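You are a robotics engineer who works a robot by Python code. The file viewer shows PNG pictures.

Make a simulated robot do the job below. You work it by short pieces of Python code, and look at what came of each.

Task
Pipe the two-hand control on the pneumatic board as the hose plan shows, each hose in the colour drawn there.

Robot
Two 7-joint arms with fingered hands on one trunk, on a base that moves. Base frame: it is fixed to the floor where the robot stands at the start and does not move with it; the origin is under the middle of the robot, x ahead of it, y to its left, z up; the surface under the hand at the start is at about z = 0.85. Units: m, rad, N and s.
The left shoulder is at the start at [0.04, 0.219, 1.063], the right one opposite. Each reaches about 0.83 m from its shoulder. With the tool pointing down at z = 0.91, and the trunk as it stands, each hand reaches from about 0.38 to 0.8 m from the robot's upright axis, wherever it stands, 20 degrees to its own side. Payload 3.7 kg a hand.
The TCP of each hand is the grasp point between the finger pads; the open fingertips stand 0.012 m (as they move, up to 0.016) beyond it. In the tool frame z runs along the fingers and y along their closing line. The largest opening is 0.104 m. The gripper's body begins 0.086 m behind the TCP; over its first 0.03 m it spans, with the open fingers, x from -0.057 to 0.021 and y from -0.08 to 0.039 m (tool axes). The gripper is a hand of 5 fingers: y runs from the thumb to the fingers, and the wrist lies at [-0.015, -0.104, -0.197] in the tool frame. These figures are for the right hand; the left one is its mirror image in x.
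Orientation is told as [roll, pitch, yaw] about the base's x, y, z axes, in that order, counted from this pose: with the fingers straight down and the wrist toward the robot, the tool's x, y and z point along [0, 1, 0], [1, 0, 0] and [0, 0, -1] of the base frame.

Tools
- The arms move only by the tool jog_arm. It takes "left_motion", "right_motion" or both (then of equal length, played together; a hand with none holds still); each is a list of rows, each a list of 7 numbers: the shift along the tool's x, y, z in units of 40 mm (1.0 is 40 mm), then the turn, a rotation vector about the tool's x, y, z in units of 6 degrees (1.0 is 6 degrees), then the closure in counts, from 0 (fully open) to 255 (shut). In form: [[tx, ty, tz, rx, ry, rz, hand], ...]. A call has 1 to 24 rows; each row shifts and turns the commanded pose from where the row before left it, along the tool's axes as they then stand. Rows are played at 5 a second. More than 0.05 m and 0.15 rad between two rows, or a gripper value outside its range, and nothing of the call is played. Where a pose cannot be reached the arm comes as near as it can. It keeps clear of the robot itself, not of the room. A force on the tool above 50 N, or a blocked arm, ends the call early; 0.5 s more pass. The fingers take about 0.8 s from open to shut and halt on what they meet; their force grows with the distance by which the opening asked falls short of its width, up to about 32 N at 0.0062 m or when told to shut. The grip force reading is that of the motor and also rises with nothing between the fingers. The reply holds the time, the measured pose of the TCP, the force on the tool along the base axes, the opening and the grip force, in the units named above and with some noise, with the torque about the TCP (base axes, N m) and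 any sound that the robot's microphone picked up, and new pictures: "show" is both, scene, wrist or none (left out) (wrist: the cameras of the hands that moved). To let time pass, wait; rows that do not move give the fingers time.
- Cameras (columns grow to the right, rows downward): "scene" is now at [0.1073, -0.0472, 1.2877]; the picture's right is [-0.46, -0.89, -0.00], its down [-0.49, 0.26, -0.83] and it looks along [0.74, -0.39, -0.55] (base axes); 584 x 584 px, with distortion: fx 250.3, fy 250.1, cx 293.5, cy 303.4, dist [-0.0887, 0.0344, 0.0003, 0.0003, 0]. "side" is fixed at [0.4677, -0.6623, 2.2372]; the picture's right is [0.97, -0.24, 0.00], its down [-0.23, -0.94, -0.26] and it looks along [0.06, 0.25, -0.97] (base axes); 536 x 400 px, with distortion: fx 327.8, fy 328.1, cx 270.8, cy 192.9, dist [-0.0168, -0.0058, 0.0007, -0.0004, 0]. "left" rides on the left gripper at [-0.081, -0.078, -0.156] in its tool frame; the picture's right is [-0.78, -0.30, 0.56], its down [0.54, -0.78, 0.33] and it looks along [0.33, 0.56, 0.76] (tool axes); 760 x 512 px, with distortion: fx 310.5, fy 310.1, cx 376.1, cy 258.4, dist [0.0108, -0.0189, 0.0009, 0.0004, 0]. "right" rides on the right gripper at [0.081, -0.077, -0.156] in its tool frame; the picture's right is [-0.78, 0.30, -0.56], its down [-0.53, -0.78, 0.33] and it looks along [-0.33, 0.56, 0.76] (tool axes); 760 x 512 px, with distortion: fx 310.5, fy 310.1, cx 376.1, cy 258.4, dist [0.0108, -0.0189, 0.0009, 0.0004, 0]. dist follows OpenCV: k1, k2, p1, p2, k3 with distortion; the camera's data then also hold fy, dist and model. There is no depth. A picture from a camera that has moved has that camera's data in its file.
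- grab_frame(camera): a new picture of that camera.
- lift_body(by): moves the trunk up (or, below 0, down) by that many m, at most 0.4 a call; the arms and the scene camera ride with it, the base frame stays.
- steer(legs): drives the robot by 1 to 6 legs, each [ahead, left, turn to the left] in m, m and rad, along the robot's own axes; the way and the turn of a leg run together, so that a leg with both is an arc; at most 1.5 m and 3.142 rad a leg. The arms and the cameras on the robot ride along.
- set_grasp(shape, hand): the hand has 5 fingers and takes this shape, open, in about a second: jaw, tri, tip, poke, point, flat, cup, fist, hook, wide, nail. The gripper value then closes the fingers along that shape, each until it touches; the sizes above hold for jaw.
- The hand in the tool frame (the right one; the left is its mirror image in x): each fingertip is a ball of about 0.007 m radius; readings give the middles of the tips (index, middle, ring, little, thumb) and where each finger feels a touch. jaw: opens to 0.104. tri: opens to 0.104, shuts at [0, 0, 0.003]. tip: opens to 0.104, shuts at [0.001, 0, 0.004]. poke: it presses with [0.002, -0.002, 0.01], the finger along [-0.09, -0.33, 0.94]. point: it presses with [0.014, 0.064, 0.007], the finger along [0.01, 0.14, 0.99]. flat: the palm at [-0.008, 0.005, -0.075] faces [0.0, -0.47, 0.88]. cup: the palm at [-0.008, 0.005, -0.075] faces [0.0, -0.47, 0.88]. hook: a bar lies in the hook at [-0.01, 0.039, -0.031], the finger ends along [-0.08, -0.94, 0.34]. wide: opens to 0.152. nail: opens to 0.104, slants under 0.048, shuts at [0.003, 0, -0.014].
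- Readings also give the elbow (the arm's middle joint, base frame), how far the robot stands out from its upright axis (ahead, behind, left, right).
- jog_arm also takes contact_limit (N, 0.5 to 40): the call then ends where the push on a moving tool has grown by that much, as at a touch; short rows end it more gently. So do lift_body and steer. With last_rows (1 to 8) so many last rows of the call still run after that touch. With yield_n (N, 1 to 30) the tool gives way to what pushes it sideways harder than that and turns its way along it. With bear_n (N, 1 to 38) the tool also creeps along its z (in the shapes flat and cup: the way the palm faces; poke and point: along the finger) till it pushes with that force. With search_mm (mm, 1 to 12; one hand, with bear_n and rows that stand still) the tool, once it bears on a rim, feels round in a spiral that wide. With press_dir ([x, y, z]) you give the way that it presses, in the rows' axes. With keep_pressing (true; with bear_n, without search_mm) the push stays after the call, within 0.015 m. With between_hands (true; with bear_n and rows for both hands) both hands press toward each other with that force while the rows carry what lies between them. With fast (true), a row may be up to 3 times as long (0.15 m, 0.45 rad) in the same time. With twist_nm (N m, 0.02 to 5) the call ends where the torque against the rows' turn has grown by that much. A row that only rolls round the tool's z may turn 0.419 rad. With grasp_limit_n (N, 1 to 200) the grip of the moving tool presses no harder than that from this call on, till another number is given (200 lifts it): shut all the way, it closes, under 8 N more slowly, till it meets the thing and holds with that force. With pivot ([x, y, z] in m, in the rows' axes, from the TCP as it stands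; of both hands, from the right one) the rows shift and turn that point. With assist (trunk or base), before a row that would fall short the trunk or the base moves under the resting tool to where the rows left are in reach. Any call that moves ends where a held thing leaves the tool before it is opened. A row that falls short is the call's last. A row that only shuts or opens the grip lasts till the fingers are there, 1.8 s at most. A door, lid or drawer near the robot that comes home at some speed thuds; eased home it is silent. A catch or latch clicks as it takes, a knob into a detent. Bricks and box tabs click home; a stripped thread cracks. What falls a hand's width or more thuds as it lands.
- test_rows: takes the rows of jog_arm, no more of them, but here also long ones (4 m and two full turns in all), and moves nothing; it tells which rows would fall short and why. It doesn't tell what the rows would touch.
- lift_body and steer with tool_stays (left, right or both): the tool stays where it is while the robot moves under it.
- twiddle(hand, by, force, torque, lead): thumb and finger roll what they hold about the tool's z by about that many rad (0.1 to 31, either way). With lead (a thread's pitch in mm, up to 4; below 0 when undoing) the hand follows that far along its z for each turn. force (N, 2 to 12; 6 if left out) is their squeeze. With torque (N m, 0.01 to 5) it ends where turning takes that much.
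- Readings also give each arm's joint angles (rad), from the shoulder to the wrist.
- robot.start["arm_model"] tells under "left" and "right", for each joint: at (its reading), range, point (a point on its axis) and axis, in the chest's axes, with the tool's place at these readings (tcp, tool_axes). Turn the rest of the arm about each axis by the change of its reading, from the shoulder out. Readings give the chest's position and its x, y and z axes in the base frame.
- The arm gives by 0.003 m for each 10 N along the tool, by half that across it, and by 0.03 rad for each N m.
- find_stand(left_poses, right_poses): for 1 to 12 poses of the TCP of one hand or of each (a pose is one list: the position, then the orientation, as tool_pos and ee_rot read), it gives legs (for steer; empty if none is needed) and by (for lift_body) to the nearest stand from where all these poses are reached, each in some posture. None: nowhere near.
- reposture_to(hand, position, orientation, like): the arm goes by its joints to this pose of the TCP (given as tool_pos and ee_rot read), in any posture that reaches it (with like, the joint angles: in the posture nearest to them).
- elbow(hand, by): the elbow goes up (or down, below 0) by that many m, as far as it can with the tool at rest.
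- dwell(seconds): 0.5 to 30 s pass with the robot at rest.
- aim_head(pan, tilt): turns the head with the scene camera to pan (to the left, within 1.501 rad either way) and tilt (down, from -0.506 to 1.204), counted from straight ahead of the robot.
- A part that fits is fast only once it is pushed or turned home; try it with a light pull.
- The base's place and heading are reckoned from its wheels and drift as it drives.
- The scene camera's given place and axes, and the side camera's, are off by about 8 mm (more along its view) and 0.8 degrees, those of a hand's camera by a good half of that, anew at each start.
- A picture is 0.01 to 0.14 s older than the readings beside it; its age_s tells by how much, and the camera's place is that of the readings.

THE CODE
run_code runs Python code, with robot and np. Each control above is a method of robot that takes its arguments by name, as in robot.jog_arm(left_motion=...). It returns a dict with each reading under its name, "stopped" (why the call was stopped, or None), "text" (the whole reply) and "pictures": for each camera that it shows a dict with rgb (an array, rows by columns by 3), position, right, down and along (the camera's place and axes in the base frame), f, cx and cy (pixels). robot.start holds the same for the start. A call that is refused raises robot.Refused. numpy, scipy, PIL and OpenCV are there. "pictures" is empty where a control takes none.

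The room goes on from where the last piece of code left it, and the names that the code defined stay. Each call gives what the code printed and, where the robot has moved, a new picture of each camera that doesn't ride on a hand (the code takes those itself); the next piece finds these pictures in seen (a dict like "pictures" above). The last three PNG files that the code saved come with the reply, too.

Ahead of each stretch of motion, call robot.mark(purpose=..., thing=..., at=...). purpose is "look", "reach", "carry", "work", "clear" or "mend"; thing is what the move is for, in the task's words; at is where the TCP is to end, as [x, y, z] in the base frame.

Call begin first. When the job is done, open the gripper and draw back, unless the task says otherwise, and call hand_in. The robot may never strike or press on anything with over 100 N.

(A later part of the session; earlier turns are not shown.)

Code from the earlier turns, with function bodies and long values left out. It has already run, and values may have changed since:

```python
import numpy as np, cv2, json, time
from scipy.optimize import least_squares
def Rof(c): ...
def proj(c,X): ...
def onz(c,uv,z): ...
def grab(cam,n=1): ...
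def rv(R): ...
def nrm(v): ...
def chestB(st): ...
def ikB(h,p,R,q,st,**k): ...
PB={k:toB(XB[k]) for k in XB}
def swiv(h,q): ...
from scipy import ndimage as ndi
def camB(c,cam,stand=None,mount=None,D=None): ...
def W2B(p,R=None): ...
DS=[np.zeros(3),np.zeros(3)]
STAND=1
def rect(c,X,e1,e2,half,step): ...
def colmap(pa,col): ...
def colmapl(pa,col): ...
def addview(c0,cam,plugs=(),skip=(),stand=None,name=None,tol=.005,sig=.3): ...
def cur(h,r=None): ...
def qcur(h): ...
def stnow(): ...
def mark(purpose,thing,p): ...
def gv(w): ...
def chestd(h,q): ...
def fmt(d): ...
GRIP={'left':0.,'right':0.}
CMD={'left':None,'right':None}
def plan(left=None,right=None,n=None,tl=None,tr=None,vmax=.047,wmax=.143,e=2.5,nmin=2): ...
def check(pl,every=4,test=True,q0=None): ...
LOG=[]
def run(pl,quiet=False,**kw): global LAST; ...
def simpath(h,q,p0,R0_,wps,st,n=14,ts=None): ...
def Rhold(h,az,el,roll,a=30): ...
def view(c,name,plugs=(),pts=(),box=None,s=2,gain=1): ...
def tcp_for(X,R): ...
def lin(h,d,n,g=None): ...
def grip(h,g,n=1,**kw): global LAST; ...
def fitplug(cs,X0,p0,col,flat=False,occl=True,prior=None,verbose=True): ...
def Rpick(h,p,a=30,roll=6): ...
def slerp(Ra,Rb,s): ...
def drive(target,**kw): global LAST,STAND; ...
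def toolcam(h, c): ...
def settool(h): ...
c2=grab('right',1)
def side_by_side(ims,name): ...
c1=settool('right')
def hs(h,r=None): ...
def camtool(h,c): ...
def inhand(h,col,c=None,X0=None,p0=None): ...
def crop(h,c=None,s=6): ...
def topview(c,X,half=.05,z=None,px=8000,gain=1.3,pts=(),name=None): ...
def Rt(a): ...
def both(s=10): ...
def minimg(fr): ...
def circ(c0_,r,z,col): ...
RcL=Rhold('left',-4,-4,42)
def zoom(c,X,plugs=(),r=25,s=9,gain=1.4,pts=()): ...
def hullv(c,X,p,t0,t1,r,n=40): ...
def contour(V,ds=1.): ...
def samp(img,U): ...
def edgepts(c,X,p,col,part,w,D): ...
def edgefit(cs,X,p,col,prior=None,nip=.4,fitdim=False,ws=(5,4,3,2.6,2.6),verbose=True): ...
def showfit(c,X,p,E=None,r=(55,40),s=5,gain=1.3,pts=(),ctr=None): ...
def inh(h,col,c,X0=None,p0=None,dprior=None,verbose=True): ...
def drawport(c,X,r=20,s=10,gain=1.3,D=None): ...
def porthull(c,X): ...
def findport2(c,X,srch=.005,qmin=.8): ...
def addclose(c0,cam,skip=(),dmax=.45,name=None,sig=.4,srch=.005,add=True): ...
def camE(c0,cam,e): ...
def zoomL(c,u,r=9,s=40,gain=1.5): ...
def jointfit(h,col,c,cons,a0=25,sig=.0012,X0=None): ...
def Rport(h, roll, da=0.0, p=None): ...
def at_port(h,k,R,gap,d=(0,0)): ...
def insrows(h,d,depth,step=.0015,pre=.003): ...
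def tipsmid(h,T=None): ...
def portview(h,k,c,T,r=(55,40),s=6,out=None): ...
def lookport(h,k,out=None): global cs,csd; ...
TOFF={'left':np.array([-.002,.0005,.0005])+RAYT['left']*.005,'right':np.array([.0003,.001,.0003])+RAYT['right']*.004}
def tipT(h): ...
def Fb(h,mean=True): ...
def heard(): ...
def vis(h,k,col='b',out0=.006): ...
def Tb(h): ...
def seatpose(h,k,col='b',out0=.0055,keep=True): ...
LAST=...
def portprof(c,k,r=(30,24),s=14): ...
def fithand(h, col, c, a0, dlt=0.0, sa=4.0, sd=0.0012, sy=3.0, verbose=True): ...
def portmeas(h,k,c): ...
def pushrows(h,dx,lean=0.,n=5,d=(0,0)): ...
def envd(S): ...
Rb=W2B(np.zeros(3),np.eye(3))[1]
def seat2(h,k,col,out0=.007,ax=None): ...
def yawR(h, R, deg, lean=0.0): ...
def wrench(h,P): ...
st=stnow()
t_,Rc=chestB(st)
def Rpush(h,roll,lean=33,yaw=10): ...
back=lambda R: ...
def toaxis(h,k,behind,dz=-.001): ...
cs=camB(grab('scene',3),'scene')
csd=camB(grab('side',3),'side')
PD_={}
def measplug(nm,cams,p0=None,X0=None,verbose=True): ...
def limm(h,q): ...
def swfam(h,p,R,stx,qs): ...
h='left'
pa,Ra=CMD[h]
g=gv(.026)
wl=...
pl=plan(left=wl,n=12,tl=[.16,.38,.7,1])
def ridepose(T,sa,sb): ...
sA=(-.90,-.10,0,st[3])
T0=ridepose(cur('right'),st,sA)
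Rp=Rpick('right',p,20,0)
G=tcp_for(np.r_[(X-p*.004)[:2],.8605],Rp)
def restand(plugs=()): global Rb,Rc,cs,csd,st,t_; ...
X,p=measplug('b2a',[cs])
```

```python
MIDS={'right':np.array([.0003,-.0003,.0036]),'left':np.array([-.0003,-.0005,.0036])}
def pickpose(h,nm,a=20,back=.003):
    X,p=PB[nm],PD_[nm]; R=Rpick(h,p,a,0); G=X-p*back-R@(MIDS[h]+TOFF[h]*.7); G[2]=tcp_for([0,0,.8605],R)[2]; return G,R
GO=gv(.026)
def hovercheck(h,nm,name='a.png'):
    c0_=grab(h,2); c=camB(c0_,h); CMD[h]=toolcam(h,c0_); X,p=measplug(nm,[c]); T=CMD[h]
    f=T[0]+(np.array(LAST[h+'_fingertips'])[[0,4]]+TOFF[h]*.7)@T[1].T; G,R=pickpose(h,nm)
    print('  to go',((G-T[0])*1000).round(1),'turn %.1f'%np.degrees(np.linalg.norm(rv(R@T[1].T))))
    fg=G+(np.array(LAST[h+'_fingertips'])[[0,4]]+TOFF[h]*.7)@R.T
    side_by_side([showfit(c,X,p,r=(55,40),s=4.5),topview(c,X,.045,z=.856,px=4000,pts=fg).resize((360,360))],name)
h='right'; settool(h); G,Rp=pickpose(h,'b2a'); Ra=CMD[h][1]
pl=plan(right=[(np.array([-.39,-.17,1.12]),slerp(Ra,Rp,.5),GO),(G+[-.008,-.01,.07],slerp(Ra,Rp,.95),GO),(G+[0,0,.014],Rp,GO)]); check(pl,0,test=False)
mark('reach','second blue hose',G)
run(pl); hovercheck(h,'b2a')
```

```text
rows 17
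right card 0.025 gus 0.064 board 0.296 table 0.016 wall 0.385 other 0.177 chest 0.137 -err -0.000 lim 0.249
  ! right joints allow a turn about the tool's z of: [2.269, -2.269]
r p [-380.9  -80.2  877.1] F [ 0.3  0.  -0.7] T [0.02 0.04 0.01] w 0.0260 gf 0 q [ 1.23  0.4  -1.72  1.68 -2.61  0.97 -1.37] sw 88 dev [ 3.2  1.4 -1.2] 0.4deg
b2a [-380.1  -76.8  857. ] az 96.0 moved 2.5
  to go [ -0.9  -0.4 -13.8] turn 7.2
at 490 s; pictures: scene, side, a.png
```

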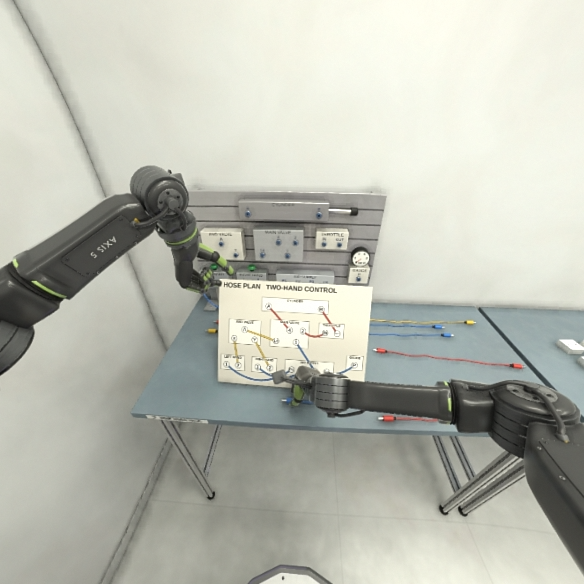

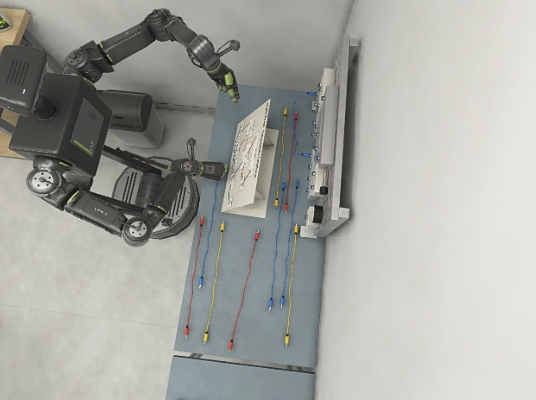

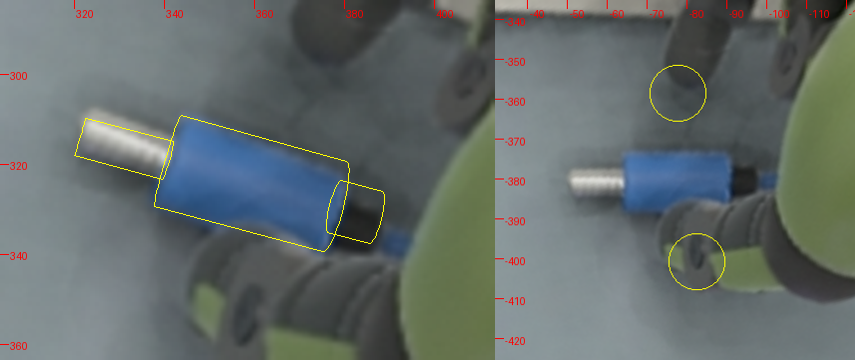

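```python
def measplug(nm,cams,p0=None,X0=None,verbose=True):
    col=nm[0]; X0=np.r_[(PB[nm] if X0 is None else X0)[:2],.857]; p0=PD_.get(nm,np.array([0,1. if nm[2]=='a' else -1.,0])) if p0 is None else p0
    close=np.linalg.norm(cams[0]['position']-X0)<.3
    X,p=fitplug(cams,X0,p0,col,prior=lambda X,p:np.r_[(X[2]-.857)*3000,p[2]*100,np.cross(p,p0)[2]*(40 if close else 0)],verbose=False)
    if close: X,p,E=edgefit(cams,X,p,col,prior=lambda X,p:np.r_[(X[2]-.857)*3000,p[2]*100],nip=.5,verbose=False)
    if verbose: print(nm,(X*1000).round(1),'az %.1f'%np.degrees(np.arctan2(p[1],p[0])),'moved %.1f'%(np.linalg.norm(X-X0)*1000))
    PB[nm]=X; PD_[nm]=nrm([p[0],p[1],0]); return X,PD_[nm]
PD_['b2a']=np.array([0,1.,0]); hovercheck(h,'b2a')
def pinch(h,nm,thing):
    G,R=pickpose(h,nm); mark('reach',thing,G)
    run(plan(**{h:[(G,R,GRIP[h])]},n=3),quiet=True,contact_limit=3)
    global LAST
    LAST=robot.jog_arm(**{h+'_motion':[[0,0,0,0,0,0,255]]},grasp_limit_n=2,bear_n=3,press_dir=(R.T@[0,0,-1]).tolist()); GRIP[h]=255; LOG.append(LAST)
    c_=settool(h); print('  ',hs(h),'F',Fb(h),'tip z',((CMD[h][0]+np.array(LAST[h+'_fingertips'])[[0,4]]@CMD[h][1].T)[:,2]*1000).round(1)); return c_
assert abs(np.degrees(np.arctan2(*PD_['b2a'][[1,0]]))-90)<3
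c1=pinch(h,'b2a','second blue hose')
mark('carry','second blue hose',CMD[h][0]+[0,0,.016]); run(lin(h,[0,0,.016],2),quiet=True); print(hs(h))
c2=grab(h,2); side_by_side([crop(h,c1,5),fithand(h,'b',c2,22).resize((437,350))],'a.png')
```

```text
b2a [-380.   -77.1  857. ] az 95.2 moved 0.4
  to go [ -0.9  -0.8 -13.8] turn 6.3
Traceback (most recent call last):
  File "code198", line 15, in <module>
    assert abs(np.degrees(np.arctan2(*PD_['b2a'][[1,0]]))-90)<3
           ^^^^^^^^^^^^^^^^^^^^^^^^^^^^^^^^^^^^^^^^^^^^^^^^^^^^
AssertionError
at 490 s; pictures: a.png
```

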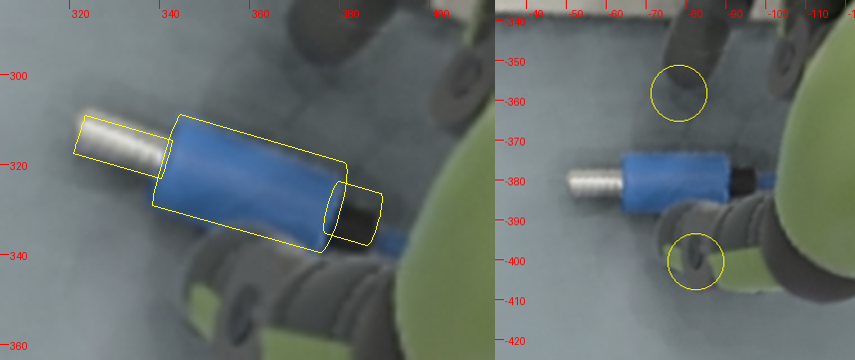

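```python
cc=camB(grab(h,2),h); print(cc['rgb'][305:312:3,355],cc['rgb'][318,372],cc['rgb'][336,360],cc['rgb'][290,377])
for dk in (35,50):
    cc['dark']=dk; X,p,E=edgefit([cc],PB['b2a'],PD_['b2a'],'b',prior=lambda X,p:np.r_[(X[2]-.857)*3000,p[2]*100],nip=.5); print(np.degrees(np.arctan2(p[1],p[0])))
showfit(cc,X,p,E[0],r=(45,30),s=7).save('a.png')
```

```text
[[68.5 76.  77.5]
 [65.5 72.5 74.5]
 [55.  63.  69. ]] [44.5 53.5 60.5] [45.5 51.  54. ] [42. 43. 41.]
edge [-381.5  -76.6  857. ] [ 0.022  1.    -0.   ] n [(61, 39)] rms 0.22 
88.71742921879923
edge [-381.5  -76.6  857. ] [0.021 1.    0.   ] n [(55, 39)] rms 0.21 
88.78313874007432
at 490 s; pictures: a.png
```

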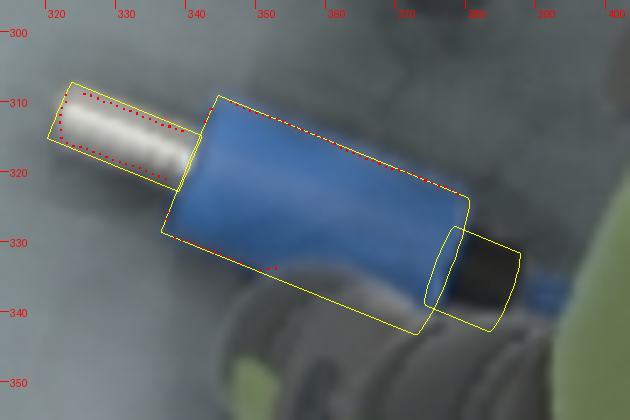

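```python
def measplug(nm,cams,p0=None,X0=None,verbose=True):
    col=nm[0]; X0=np.r_[(PB[nm] if X0 is None else X0)[:2],.857]; p0=PD_.get(nm,np.array([0,1. if nm[2]=='a' else -1.,0])) if p0 is None else p0
    close=np.linalg.norm(cams[0]['position']-X0)<.3
    X,p=fitplug(cams,X0,p0,col,prior=lambda X,p:np.r_[(X[2]-.857)*3000,p[2]*100,np.cross(p,p0)[2]*(40 if close else 0)],verbose=False)
    if close: cams[0]['dark']=50; X,p,E=edgefit(cams,X,p,col,prior=lambda X,p:np.r_[(X[2]-.857)*3000,p[2]*100],nip=.5,verbose=False)
    if verbose: print(nm,(X*1000).round(1),'az %.1f'%np.degrees(np.arctan2(p[1],p[0])),'moved %.1f'%(np.linalg.norm(X-X0)*1000))
    PB[nm]=X; PD_[nm]=nrm([p[0],p[1],0]); return X,PD_[nm]
PB['b2a']=X; PD_['b2a']=nrm([p[0],p[1],0])
c1=pinch(h,'b2a','second blue hose')
mark('carry','second blue hose',CMD[h][0]+[0,0,.016]); run(lin(h,[0,0,.016],2),quiet=True); print(hs(h))
c2=grab(h,2); c2['dark']=50; side_by_side([crop(h,c1,5),fithand(h,'b',c2,22).resize((437,350))],'a.png')
```

```text
w 7.1 gf 1.9 idx [ 1.6 10.4  3.8] th [ -0.2 -12.9   2.9] touch [[0.3, 5.7, 6.2], None, None, None, [-0.9, -8.3, 6.2]] F [-0.4 -0.5  3.2] tip z [861.5 861.7]
STOPPED stopped in row 2 (right hand): the held thing left the tool; the commanded pose is now the measured one
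  ! right joints allow a turn about the tool's z of: [2.269, -2.269]
  ! stopped in row 2 (right hand): the held thing left the tool; the commanded pose is now the measured one
r p [-385.2  -82.5  877.1] F [-0.1  0.5  0. ] T [ 0.01 -0.02  0.  ] w 0.0000 gf 2 q [ 1.24  0.41 -1.72  1.69 -2.61  0.99 -1.37] sw 88 dev [-1.3 -1.3 -3.4] 0.2deg
w 0.0 gf 2.1 idx [1.8 4.8 5.3] th [-0.2 -7.8  2.2] touch None
  hand r [18.7  2.8 15. ] a 21.9 yaw 0.0 tip [42.8  2.8 24.7] ahead 20.7 out -0.0 y 1.7 dist 199.1 4
at 494 s; pictures: scene, side, a.png
```

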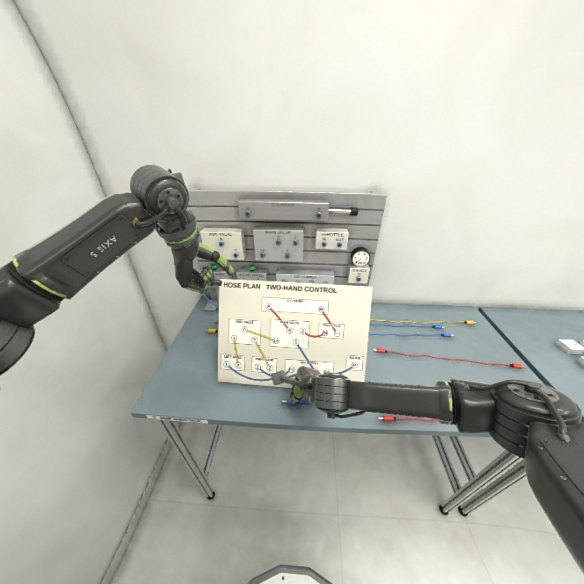

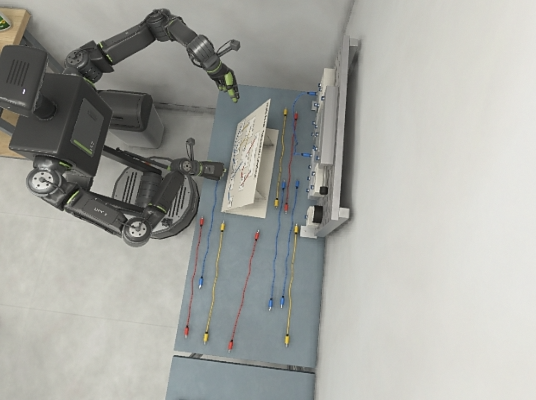

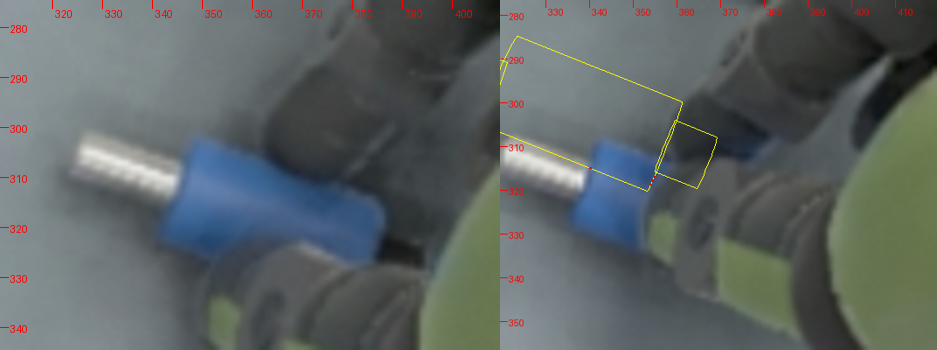

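```python
for i,r in enumerate(LOG):
    if 'right_tool_pos' not in r: continue
    p_,R_=cur('right',r); f=np.array(r['right_fingertips'])[[0,4]]; z=(p_+f@R_.T)[:,2]
    if z.min()<.868 and r['right_shape']=='tip': print(i,r['t'],(z*1000).round(1),(Rb@r['right_contact_force']).round(1),hs('right',r)[:150].replace('None, ',''),(r['stopped'] or '')[:30])
```

```text
3 26.8 [862.6 863.1] [ 1.2  0.3 -0.3] w 27.5 gf 0.1 idx [-0.2 21.3  3.7] th [  0.  -22.5   3.2] touch None 
4 28.6 [859.8 860.3] [-0.1  0.1  0.8] w 27.9 gf 0.1 idx [-0.2 21.3  3.7] th [  0.  -22.5   3.2] touch [[-5.4, -23.6, 11.9]] stopped in row 6 (right hand):
5 30.5 [865.8 866. ] [1.6 0.5 9.6] w 8.3 gf 32.2 idx [1.4 9.7 2.9] th [-3.1 -3.1  0. ] touch [[-2.3, 8.4, 6.9], [-3.7, -1.4, 4.4]] 
6 31.4 [863.4 863.4] [1.1 0.3 0.1] w 32.9 gf 0.1 idx [ 1.1 25.7  3.6] th [ -1.5 -23.    2.1] touch None 
7 32.8 [857.3 862.1] [ 0.3 -0.1  1.6] w 26.8 gf 0.0 idx [ 0.  19.3  4.5] th [ -1.2 -21.3   3.1] touch [[-5.4, 20.7, 10.4], None] 
8 35.7 [859.1 862.3] [ 0.6 -1.   5.6] w 9.4 gf 6.3 idx [0.4 9.8 4. ] th [  0.2 -13.8   2.9] touch [[-0.7, 7.8, 6.8], [-0.4, -6.9, 3.8]] 
13 92.2 [792.8 798. ] [-0.2  0.   0.4] w 0.0 gf 20.2 idx [2.2 3.4 4.3] th [-0.1 -4.   0.9] touch None 
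14 93.7 [792.8 798. ] [-0.1 -0.5  0. ] w 0.0 gf 20.0 idx [2.2 3.4 4.3] th [-0.1 -4.   0.9] touch None 
15 96.3 [792.8 798. ] [ 0.  -0.3 -0.1] w 0.0 gf 20.1 idx [2.2 3.4 4.3] th [-0.1 -4.   0.9] touch None 
16 99.4 [792.7 797.9] [-0.4  0.2  0.1] w 0.0 gf 20.1 idx [2.2 3.4 4.3] th [-0.1 -4.   0.9] touch None 
34 257.6 [860.6 862.2] [-0.2  0.2  0.2] w 24.1 gf 0.1 idx [ 1.2 17.7  4.2] th [ -0.4 -18.7   2.5] touch None 
35 259.4 [860.3 860.4] [-0.7 -0.5  4. ] w 8.0 gf 5.0 idx [ 2.  10.6  3.8] th [ -0.9 -12.1   2.8] touch [[1.8, 6.4, 4.8], [-0.6, -8.6, 5.7]] 
44 286.6 [859.4 859.7] [-0.4 -0.1 -0.2] w 27.3 gf 0.0 idx [ 0.9 20.1  4. ] th [ -0.3 -21.3   3.4] touch None 
45 288.1 [857.7 860.9] [-1.2 -0.3  3.6] w 7.8 gf 1.7 idx [ 0.8 12.3  5.4] th [  0.2 -13.6   1.9] touch [[0.2, 6.9, 4.6], [-1.9, -9.8, 7.0]] 
126 490.9 [861.  862.4] [-0.1 -0.5  0.1] w 26.0 gf 0.0 idx [-0.2 21.1  4.5] th [ -0.1 -21.4   3.1] touch None 
127 492.4 [862.1 862.3] [-0.4 -0.5  3.2] w 7.1 gf 1.9 idx [ 1.6 10.4  3.8] th [ -0.2 -12.9   2.9] touch [[0.3, 5.7, 6.2], [-0.9, -8.3, 6.2]]
at 494 s; pictures: none, as the robot has not moved
```

```python
def pinch(h,nm,thing,purpose='reach'):
    global LAST
    G,R=pickpose(h,nm); mark(purpose,thing,G+[0,0,-.003]); p0_,R0_=CMD[h]
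    pl=plan(**{h:[(G+[0,0,.003],R,GRIP[h]),(G+[0,0,-.0075],R,GRIP[h])]},n=6,e=.5,**{'t'+h[0]:[.34,1]})
    LAST=robot.jog_arm(**{h+'_motion':pl[h]['rows'].tolist()},contact_limit=2.5); LOG.append(LAST)
    tz=lambda:((cur(h)[0]+np.array(LAST[h+'_fingertips'])[[0,4]]@R.T)[:,2]*1000).round(1)
    print('  down:',tz(),Fb(h),'stopped' if LAST['stopped'] else 'NO STOP',hs(h)[40:].replace('None, ',''))
    if tz().min()>861.5: CMD[h]=None; raise RuntimeError('stopped high')
    LAST=robot.jog_arm(**{h+'_motion':[[0,0,0,0,0,0,255]]},grasp_limit_n=2,bear_n=3,press_dir=(R.T@[0,0,-1]).tolist()); GRIP[h]=255; LOG.append(LAST)
    c_=settool(h); print('  shut:',tz(),Fb(h),hs(h).replace('None, ','')); return c_
mark('mend','second blue hose',G); grip(h,GO,1); hovercheck(h,'b2a')
c1=pinch(h,'b2a','second blue hose','mend'); crop(h,c1,6).save('b.png')
```

```text
! right joints allow a turn about the tool's z of: [2.269, -2.269]
r p [-385.4  -82.2  877.1] F [-0.7  0.1 -0.7] T [-0.02  0.02 -0.01] w 0.0245 gf 0 q [ 1.24  0.41 -1.72  1.69 -2.61  0.99 -1.37] sw 88
   tips [-0.0006, 0.0205, 0.0036] [0.0006, -0.0207, 0.0024] touch None
b2a [-386.4  -76.3  857. ] az 89.9 moved 4.9
  to go [ -2.6   0.8 -13.8] turn 1.0
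  down: [858.  859.5] [-0.2 -0.4 -0.3] stopped  0.6 -20.7   2.4] touch [[-6.3, -23.8, 11.8]]
  shut: [857.8 858.3] [-0.3  0.5  2. ] w 6.1 gf 2.2 idx [ 1.4 12.   4.7] th [  1.  -13.3   4. ] touch [[0.5, 6.6, 5.7], [-0.2, -9.3, 6.0]]
at 498 s; pictures: scene, side, a.png, b.png
```

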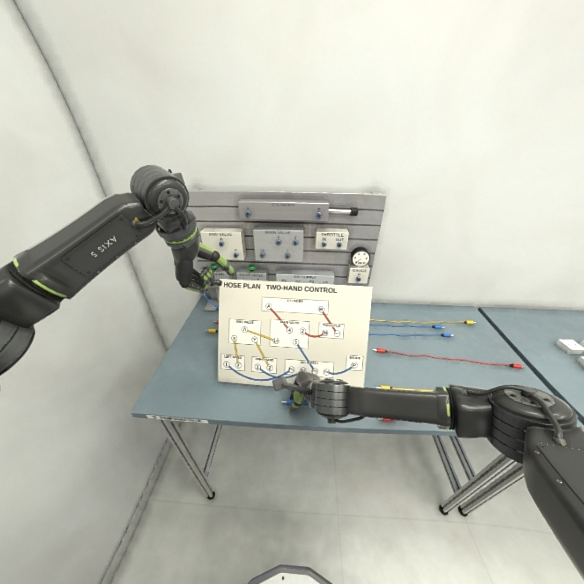

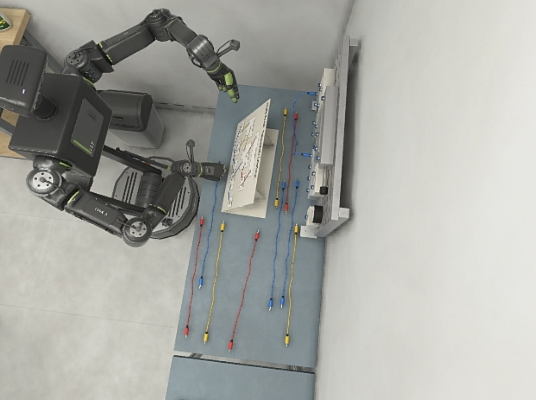

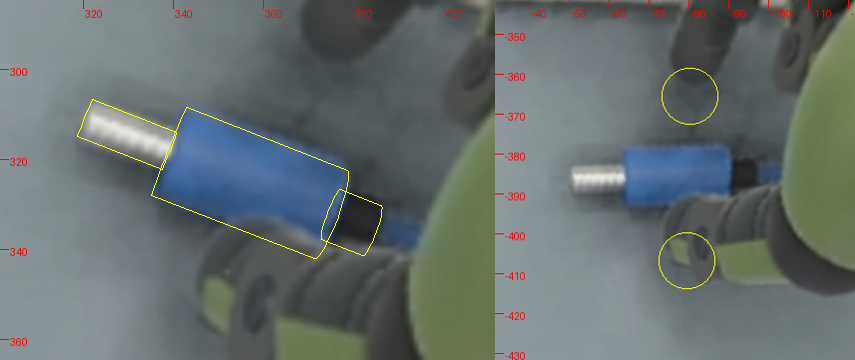

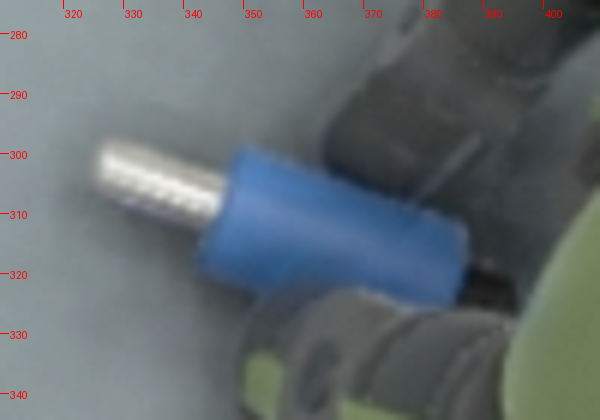

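```python
mark('carry','second blue hose',CMD[h][0]+[0,0,.02]); run(lin(h,[0,0,.02],3),quiet=True); print(hs(h))
def camtool(h,c):
    cB=camB(c,h); p,R=toolcam(h,c); o=dict(cB); o['position']=R.T@(cB['position']-p); o['right'],o['down'],o['along']=(R.T@Rof(cB)).T; o['dark']=55; return o
c2=grab(h,2); side_by_side([crop(h,c2,5),fithand(h,'b',c2,22).resize((437,350))],'a.png')
```

```text
w 6.1 gf 1.6 idx [ 1.4 12.   4.7] th [  0.5 -12.4   3.7] touch [[-0.1, 5.6, 5.4], None, None, None, [-0.3, -6.7, 5.6]]
  hand r [1.1 0.7 8.7] a 22.8 yaw -0.3 tip [25.1  0.6 18.8] ahead 1.8 out 0.3 y -1.7 dist 199.2 30
at 499 s; pictures: scene, side, a.png
```

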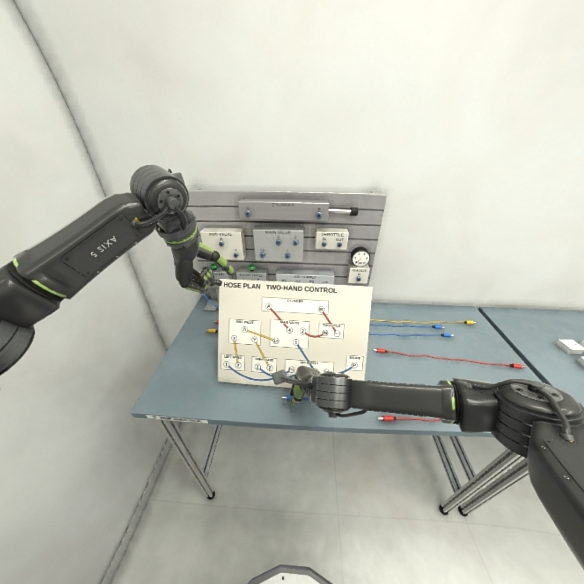

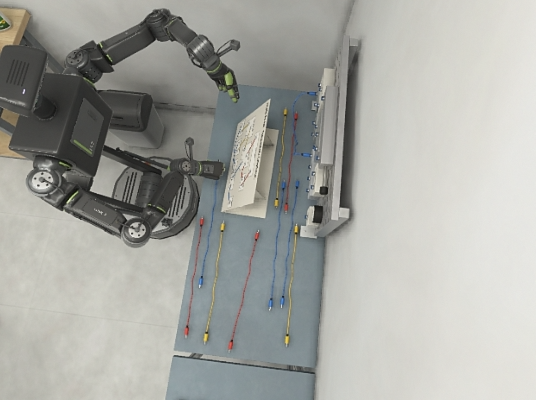

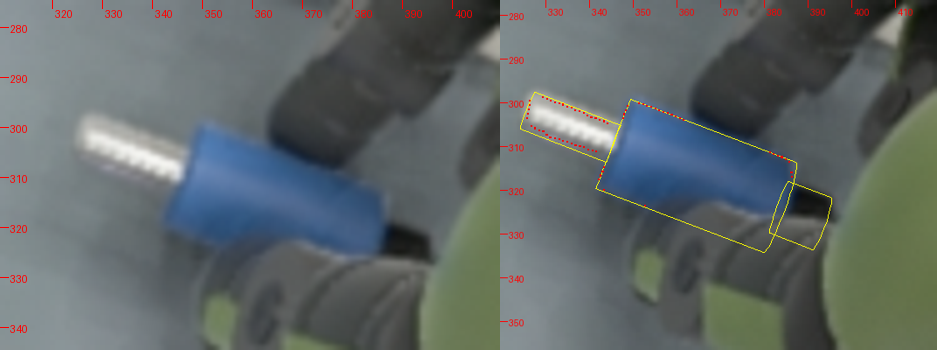

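```python
REF={'right':c2}
def drift(h,c=None):
    c=c or grab(h,2); x0,x1=(318,362) if h=='right' else (392,436)
    a=REF[h]['rgb'][292:324,x0:x1]; col=DCOL[h]
    fa=colmapl(REF[h]['rgb'],col).astype(np.float32); fb=colmapl(c['rgb'],col).astype(np.float32)
    def cen(f):
        w=f[280:345,(310 if h=='right' else 345):(410 if h=='right' else 445)]; m=np.clip((w-.3*w.max())/(.3*w.max()),0,1); lab,n=ndi.label(m>0); i=1+np.argmax([m[lab==j+1].sum() for j in range(n)]); m=m*(lab==i); return np.array(ndi.center_of_mass(m))[::-1],m.sum()
    (ua,sa),(ub,sb)=cen(fa),cen(fb); return 'drift px %s area %.0f->%.0f w %.1f'%((ub-ua).round(1),sa,sb,LAST[h+'_grip_width']*1000)
DCOL={'right':'b','left':'b'}
def simseq(stx,Q,T,spec,n=None,**kw):
    # simulate a two-arm plan at another stand from joint state Q / poses T
    global stnow
    sv=(dict(CMD),stnow); CMD.update(T); stnow=lambda:stx
    try: pl=plan(**spec,n=n); Q2=check(pl,kw.get('every',0),test=False,q0=Q)
    finally: CMD.update(sv[0]); stnow=sv[1]
    T2=dict(T); T2.update({h:(pl[h]['P'][-1],pl[h]['R'][-1]) for h in pl}); print('   ',{h[0]:(Q2[h].round(2).tolist(),round(swiv(h,Q2[h]))) for h in pl}); return Q2,T2
settool('left'); Q={h_:qcur(h_) for h_ in CMD}; T={h_:CMD[h_] for h_ in CMD}; RpR=CMD['right'][1]
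Q,T=simseq(st,Q,T,dict(right=[(np.array([-.37,-.125,.99]),RpR)]))
sB=(-.87,-.50,0,st[3]); T={h_:ridepose(T[h_],st,sB) for h_ in T}; print(T['right'][0],T['left'][0])
PD_['b2b']=np.array([0,-1.,0]); G,Rp=pickpose('left','b2b'); Ra=T['left'][1]
Q,T=simseq(sB,Q,T,dict(right=[(np.array([-.22,-.50,1.07]),Rhold('right',75,5,0,22))],left=[(np.array([-.37,-.40,1.10]),slerp(Ra,Rp,.5),GO),(G+[-.004,.02,.07],slerp(Ra,Rp,.95),GO),(G+[0,0,.014],Rp,GO)]),every=4)
```

```text
rows 4
right card 0.034 gus 0.046 board 0.336 table 0.035 wall 0.443 other 0.190 chest 0.142 -err -0.000 lim 0.295
    {'r': ([1.46, 0.57, -1.64, 1.84, -2.31, 1.03, -1.54], 91)}
[-0.347 -0.516  0.99 ] [-0.279 -0.31   1.191]
rows 17
   4 l [-0.33 -0.34  1.16] [ 1.61  0.77 -1.22  1.78 -1.82  1.66 -0.68] sw 76
   4 r [-0.32 -0.51  1.01] [ 1.48  0.53 -1.62  1.75 -2.28  1.03 -1.54] sw 90
   8 l [-0.37 -0.4   1.1 ] [ 1.52  0.76 -1.32  2.01 -2.01  1.51 -0.9 ] sw 81
   8 r [-0.29 -0.51  1.03] [ 1.5   0.48 -1.58  1.63 -2.23  1.03 -1.55] sw 90
   12 l [-0.38 -0.49  1.01] [ 1.4   0.54 -1.53  1.98 -2.34  1.31 -1.17] sw 85
   12 r [-0.25 -0.5   1.05] [ 1.53  0.42 -1.56  1.49 -2.19  1.03 -1.56] sw 89
   16 l [-0.38 -0.56  0.89] [ 1.24  0.31 -1.72  1.7  -2.62  1.07 -1.31] sw 86
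   16 r [-0.22 -0.5   1.07] [ 1.55  0.35 -1.53  1.34 -2.16  1.03 -1.58] sw 88
   17 l [-0.38 -0.57  0.88] [ 1.23  0.3  -1.73  1.68 -2.64  1.05 -1.31] sw 86
   17 r [-0.22 -0.5   1.07] [ 1.55  0.34 -1.53  1.33 -2.15  1.03 -1.58] sw 88
left card 0.104 gus 0.176 board 0.282 table 0.016 wall 0.371 other 0.012 chest 0.126 -err -0.000 lim 0.224
right card 0.203 gus 0.272 board 0.262 table 0.129 wall 0.296 other 0.012 chest 0.138 -err -0.000 lim 0.553
    {'l': ([1.23, 0.3, -1.73, 1.68, -2.64, 1.05, -1.31], 86), 'r': ([1.55, 0.34, -1.53, 1.33, -2.15, 1.03, -1.58], 88)}
at 499 s; pictures: none, as the robot has not moved
```

```python
def hold(h,T): return (T[h][0],T[h][1])
Q={h_:qcur(h_) for h_ in CMD}; T={h_:CMD[h_] for h_ in CMD}
Q1,T1=simseq(st,Q,T,dict(right=[(np.array([-.37,-.125,.99]),RpR)]))
sB=(-.87,-.55,0,st[3]); T1={h_:ridepose(T1[h_],st,sB) for h_ in T1}; Ra=T1['left'][1]
RW=(np.array([-.22,-.595,1.02]),Rhold('right',80,3,0,22))
Q2,T2=simseq(sB,Q1,T1,dict(right=[RW,RW],tr=[.55,1],left=[(np.array([-.365,-.42,1.09]),slerp(Ra,Rp,.5),GO),(G+[-.004,.03,.06],slerp(Ra,Rp,.95),GO),(G+[0,0,.014],Rp,GO)]))
# then both rise to the carry pose
CR=lambda sx,dy,z=1.19,dx=.60:np.array([sx[0]+dx,sx[1]+dy,z])
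RcL2=Rhold('left',-4,4,40,22); RcR2=Rhold('right',4,4,40,22)
Q3,T3=simseq(sB,Q2,T2,dict(right=[(np.array([-.24,-.67,1.11]),slerp(RW[1],RcR2,.45)),(CR(sB,-.14),RcR2)],left=[(G+[0,.03,.09],slerp(Rp,RcL2,.1)),(np.array([-.34,-.44,1.08]),slerp(Rp,RcL2,.55)),(CR(sB,.16),RcL2)]),every=4)
```

```text
rows 4
right card 0.034 gus 0.046 board 0.336 table 0.035 wall 0.443 other 0.190 chest 0.142 -err -0.000 lim 0.295
    {'r': ([1.46, 0.57, -1.64, 1.84, -2.31, 1.03, -1.54], 91)}
rows 17
left card 0.118 gus 0.178 board 0.281 table 0.016 wall 0.370 other 0.096 chest 0.144 -err -0.000 lim 0.207
right card 0.282 gus 0.330 board 0.330 table 0.130 wall 0.295 other 0.096 chest 0.149 -err -0.000 lim 0.560
    {'l': ([1.18, 0.45, -1.68, 1.77, -2.66, 1.03, -1.39], 85), 'r': ([1.49, 0.45, -1.58, 1.35, -2.12, 0.89, -1.73], 90)}
rows 16
   4 l [-0.38 -0.52  0.98] [ 1.32  0.61 -1.53  1.98 -2.41  1.23 -1.28] sw 84
   4 r [-0.23 -0.64  1.07] [ 1.55  0.56 -1.52  1.44 -2.05  1.07 -1.51] sw 88
   8 l [-0.35 -0.45  1.06] [ 1.42  0.74 -1.34  1.95 -2.13  1.41 -1.05] sw 80
   8 r [-0.24 -0.67  1.12] [ 1.63  0.62 -1.45  1.48 -1.93  1.3  -1.2 ] sw 85
   12 l [-0.31 -0.41  1.14] [ 1.53  0.71 -1.21  1.72 -1.91  1.61 -0.79] sw 75
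   12 r [-0.26 -0.69  1.16] [ 1.7   0.61 -1.38  1.46 -1.81  1.5  -0.85] sw 82
   16 l [-0.27 -0.39  1.19] [ 1.64  0.6  -1.16  1.44 -1.83  1.73 -0.63] sw 72
   16 r [-0.27 -0.69  1.19] [ 1.74  0.59 -1.34  1.43 -1.72  1.63 -0.58] sw 81
left card 0.119 gus 0.180 board 0.270 table 0.027 wall 0.358 other 0.104 chest 0.146 -err -0.000 lim 0.228
right card 0.303 gus 0.359 board 0.335 table 0.162 wall 0.295 other 0.104 chest 0.150 -err -0.000 lim 0.375
    {'l': ([1.64, 0.6, -1.16, 1.44, -1.83, 1.73, -0.63], 72), 'r': ([1.74, 0.59, -1.34, 1.43, -1.72, 1.63, -0.58], 81)}
at 499 s; pictures: none, as the robot has not moved
```

```python
mark('carry','second blue hose',np.array([-.347,-.565,.99]))
run(plan(right=[(np.array([-.37,-.125,.99]),RpR)],n=6),quiet=True); print(drift('right'))
drive(sB[:3]); restand(); print(drift('right'),hs('right'))
X,p=measplug('b2b',[cs]); view(cs,'a.png',box=(150,280,450,480),s=3.3,gain=1.2)
```

```text
drift px [-0.3 -0.3] area 665->600 w 6.1
stand [-0.87  -0.548 -0.013  1.234] None
  stand fit n 18 shift [0.2 4.5 1.8] rms 0.11
  st [-0.869 -0.545 -0.011  1.234]
drift px [0.7 0.1] area 665->681 w 6.1 w 6.1 gf 2.5 idx [ 1.4 12.   4.7] th [  0.5 -12.4   3.7] touch [[0.2, 7.0, 5.2], None, None, None, [-0.1, -7.2, 5.7]]
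b2b [-373.9 -595.8  857. ] az -109.2 moved 23.9
at 505 s; pictures: scene, side, a.png
```

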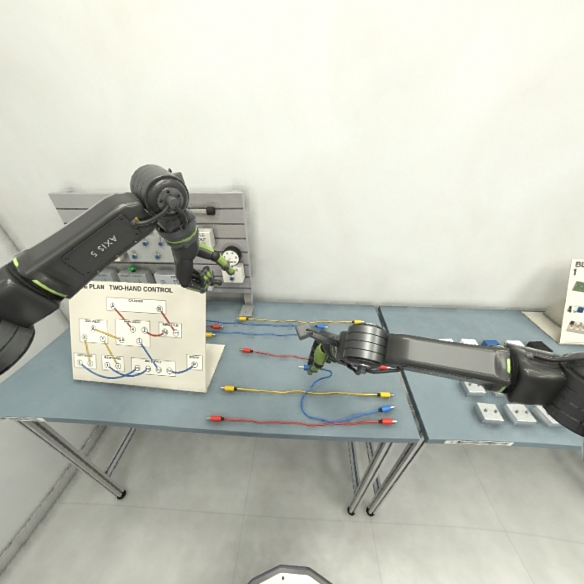

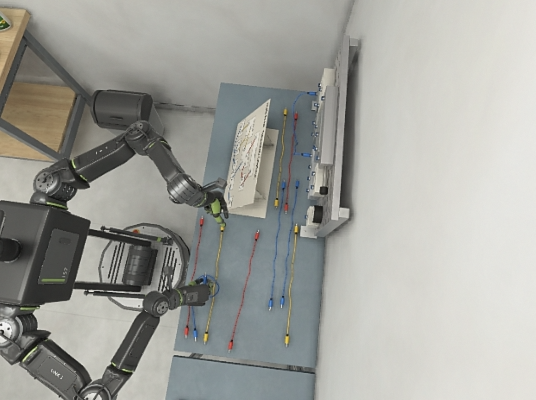

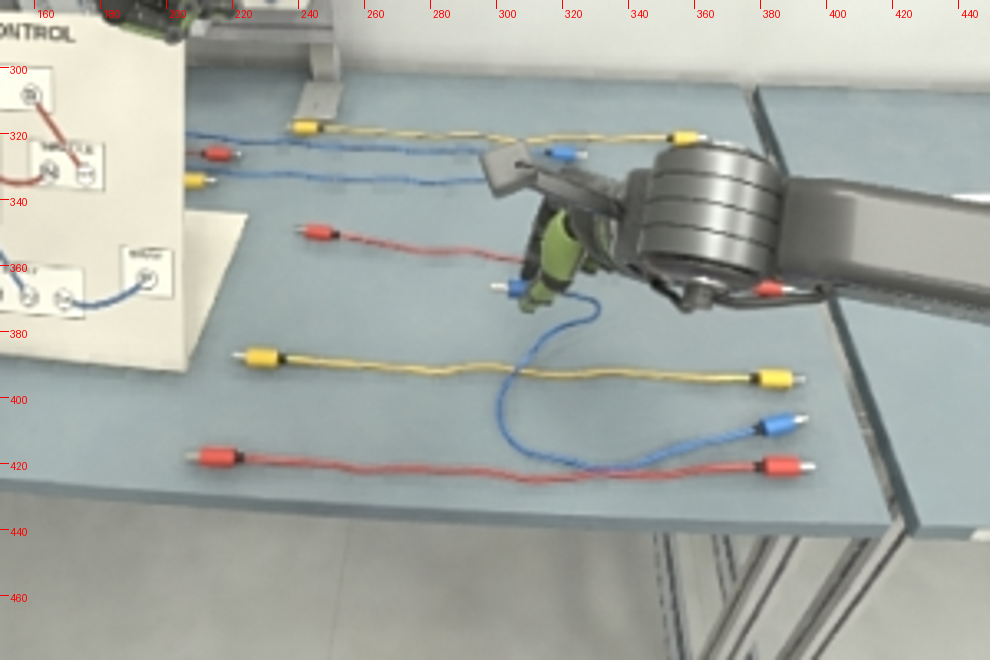

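```python
PD_['b2b']=nrm([.29,-.96,0]); X,p=measplug('b2b',[cs],X0=onz(cs,[385.5,408.3],.857))
settool('left'); settool('right'); Q={h_:qcur(h_) for h_ in CMD}; T={h_:CMD[h_] for h_ in CMD}
RW=(np.array([-.29,-.42,1.16]),Rhold('right',80,25,0,22))
Xe=np.array([-.36,-.69,.857]); PB['tmp']=Xe; PD_['tmp']=nrm([-.1,-1,0]); G,Rp=pickpose('left','tmp'); Ra=T['left'][1]
LW=(np.array([-.42,-.36,1.03]),slerp(Ra,Rp,.75))
Q2,T2=simseq(st,Q,T,dict(right=[(np.array([-.33,-.50,1.07]),slerp(T['right'][1],RW[1],.4)),RW],left=[(np.array([-.36,-.31,1.13]),slerp(Ra,Rp,.35)),LW]),every=4)
Q3,T3=simseq(st,Q2,T2,dict(left=[(np.array([-.42,-.53,.94]),Rp),(G+[-.01,.02,.04],Rp),(G+[0,0,.014],Rp)]),every=3)
```

```text
b2b [-371.4 -772.   857. ] az -75.8 moved 0.9
rows 12
   4 l [-0.33 -0.32  1.15] [ 1.56  0.97 -1.18  1.81 -1.78  1.6  -0.89] sw 75
   4 r [-0.34 -0.52  1.04] [ 1.49  0.49 -1.55  1.8  -2.27  1.06 -1.46] sw 88
   8 l [-0.39 -0.32  1.09] [ 1.4   1.19 -1.23  2.11 -1.9   1.31 -1.31] sw 81
   8 r [-0.32 -0.46  1.11] [ 1.53  0.36 -1.45  1.69 -2.26  1.05 -1.34] sw 84
   12 l [-0.42 -0.36  1.03] [ 1.28  1.19 -1.32  2.23 -2.11  1.11 -1.52] sw 85
   12 r [-0.29 -0.42  1.16] [ 1.54  0.25 -1.38  1.55 -2.28  1.   -1.25] sw 81
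left card 0.114 gus 0.132 board 0.278 table 0.167 wall 0.367 other 0.116 chest 0.179 -err -0.000 lim 0.280
right card 0.158 gus 0.255 board 0.282 table 0.131 wall 0.367 other 0.116 chest 0.127 -err -0.000 lim 0.555
    {'l': ([1.28, 1.19, -1.32, 2.23, -2.11, 1.11, -1.52], 85), 'r': ([1.54, 0.25, -1.38, 1.55, -2.28, 1.0, -1.25], 81)}
rows 11
   3 l [-0.42 -0.43  0.99] [ 1.21  0.96 -1.41  2.2  -2.35  1.11 -1.53] sw 84
   6 l [-0.42 -0.54  0.94] [ 1.16  0.6  -1.52  2.02 -2.56  1.14 -1.57] sw 80
   9 l [-0.37 -0.66  0.91] [ 1.15  0.2  -1.53  1.58 -2.58  1.1  -1.57] sw 75
   11 l [-0.36 -0.68  0.88] [ 1.12  0.11 -1.55  1.41 -2.61  1.02 -1.59] sw 74
left card 0.132 gus 0.133 board 0.386 table 0.016 wall 0.429 other 0.073 chest 0.096 -err -0.000 lim 0.250
    {'l': ([1.12, 0.11, -1.55, 1.41, -2.61, 1.02, -1.59], 74)}
at 505 s; pictures: none, as the robot has not moved
```

```python
pl=plan(right=[(np.array([-.33,-.50,1.07]),slerp(T['right'][1],RW[1],.4)),RW],left=[(np.array([-.36,-.31,1.13]),slerp(Ra,Rp,.35),GO),(*LW,GO)],n=13)
mark('carry','second blue hose',RW[0]); run(pl,quiet=True,grasp_limit_n=2.5); print(drift('right'),hs('right'))
cs=camB(grab('scene',3),'scene'); csd=camB(grab('side',2),'side'); view(cs,'a.png',box=(200,260,440,460),s=3.5,gain=1.2)
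```

```text
drift px [-0.9 -1.5] area 665->726 w 6.2 w 6.2 gf 2.3 idx [ 1.4 12.   4.7] th [  1.5 -13.2   3.2] touch [[-0.2, 5.3, 5.2], None, None, None, [1.0, -7.2, 5.9]]
at 509 s; pictures: scene, side, a.png
```

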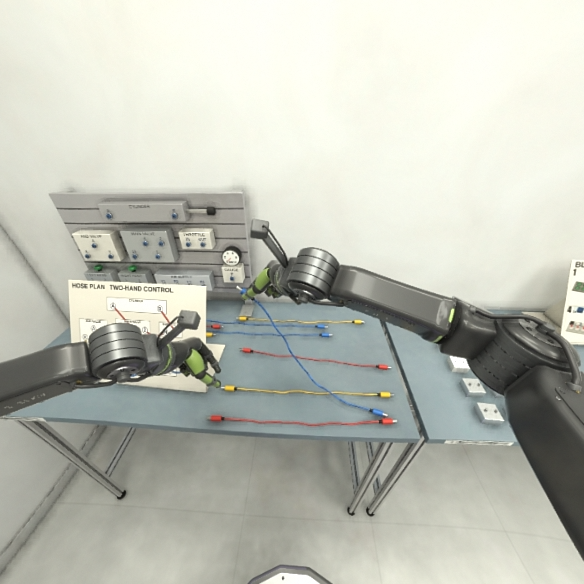

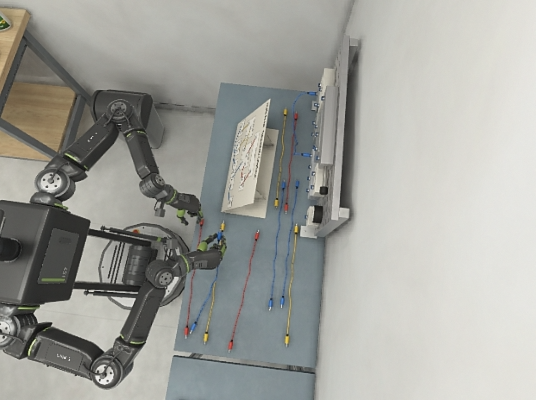

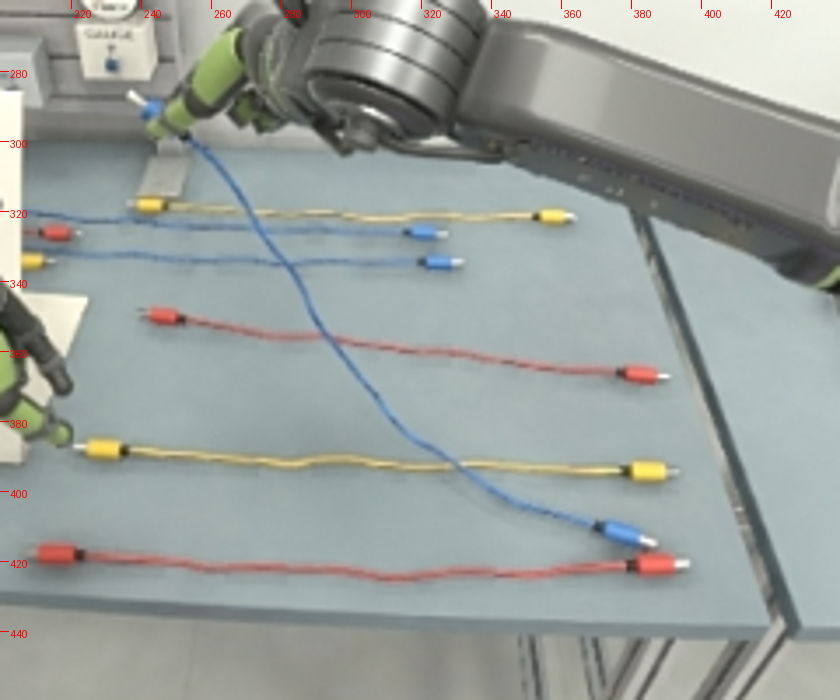

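```python
RW2=(np.array([-.28,-.36,1.155]),Rhold('right',82,32,0,22))
Xe=np.array([-.372,-.69,.857]); PB['tmp']=Xe; PD_['tmp']=nrm([-.25,-1,0]); G,Rp=pickpose('left','tmp')
pl=plan(right=[RW2],left=[(np.array([-.435,-.50,.965]),slerp(CMD['left'][1],Rp,.75),GO),(G+[-.035,.05,.06],Rp,GO)],n=10); Q2=check(pl,0,test=False); print({h_:(Q2[h_].round(2),swiv(h_,Q2[h_])) for h_ in Q2})
q,e=ikB('left',G,Rp,Q2['left'],st); print(q.round(2),e,limm('left',q),chestd('left',q))
```

```text
rows 10
left card 0.137 gus 0.135 board 0.388 table 0.062 wall 0.467 other 0.049 chest 0.128 -err -0.000 lim 0.264
right card 0.104 gus 0.213 board 0.255 table 0.283 wall 0.356 other 0.049 chest 0.111 -err -0.000 lim 0.482
{'left': (array([ 1.16,  0.33, -1.52,  1.78, -2.52,  1.07, -1.68]), np.float64(76.19908579560634)), 'right': (array([ 1.48,  0.11, -1.36,  1.4 , -2.38,  0.87, -1.2 ]), np.float64(77.89531545998007))}
[ 1.09  0.14 -1.56  1.41 -2.56  0.91 -1.74] 2.9472575219738004e-06 0.30582250577060144 0.0983043269266064
at 509 s; pictures: none, as the robot has not moved
```

```python
mark('reach','second blue hose, other end',G); run(pl,quiet=True); print(drift('right'),hs('right'))
cs=camB(grab('scene',3),'scene'); cl_=grab('left',2); cl=camB(cl_,'left'); CMD['left']=toolcam('left',cl_)
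def findcol(c,X,col,half=.06):
    # plug-sized blob of that colour nearest X on the table
    st_=.001; pa=rect(c,np.array([X[0],X[1],.857]),np.array([1.,0,0]),np.array([0,1.,0]),half,st_); m=colmap(pa,col)>{'b':.17,'r':.2,'y':.17}[col]
    op=cv2.morphologyEx(m.astype(np.uint8),cv2.MORPH_OPEN,cv2.getStructuringElement(cv2.MORPH_ELLIPSE,(9,9))); lab,n=ndi.label(op); best=None
    for i in range(1,n+1):
        P=np.argwhere(lab==i)[:,::-1]*st_-half
        if len(P)<120: continue
        ctr=P.mean(0); w,v=np.linalg.eigh(np.cov(P.T))
        if best is None or np.linalg.norm(ctr)<np.linalg.norm(best[0]): best=(ctr,v[:,1])
    return None if best is None else (np.array([X[0]+best[0][0],X[1]+best[0][1],.857]),np.r_[best[1],0])
r_=findcol(cl,Xe,'b'); print(r_); X,p=measplug('b2b',[cl],X0=r_[0],p0=r_[1]*np.sign(r_[1]@PD_['tmp']))
c2=grab('right',2)
side_by_side([topview(cl,X,.06,z=.856,px=3000).resize((360,360)),showfit(cl,X,p,r=(45,45),s=4),fithand('right','b',c2,20).resize((450,360))],'a.png')
```

```text
drift px [-0.6  0.2] area 665->697 w 6.7 w 6.7 gf 2.6 idx [ 0.9 11.1  5. ] th [  1.5 -13.2   3.2] touch [[0.9, 6.3, 4.9], None, None, None, [0.4, -7.4, 6.2]]
(array([-0.367, -0.696,  0.857]), array([0.297, 0.955, 0.   ]))
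b2b [-367.5 -695.6  857. ] az -106.5 moved 0.1
  hand r [1.6 0.3 8.5] a 18.8 yaw 2.5 tip [26.2  1.4 16.9] ahead 1.9 out 0.2 y -1.3 dist 198.7 47
at 512 s; pictures: scene, side, a.png
```

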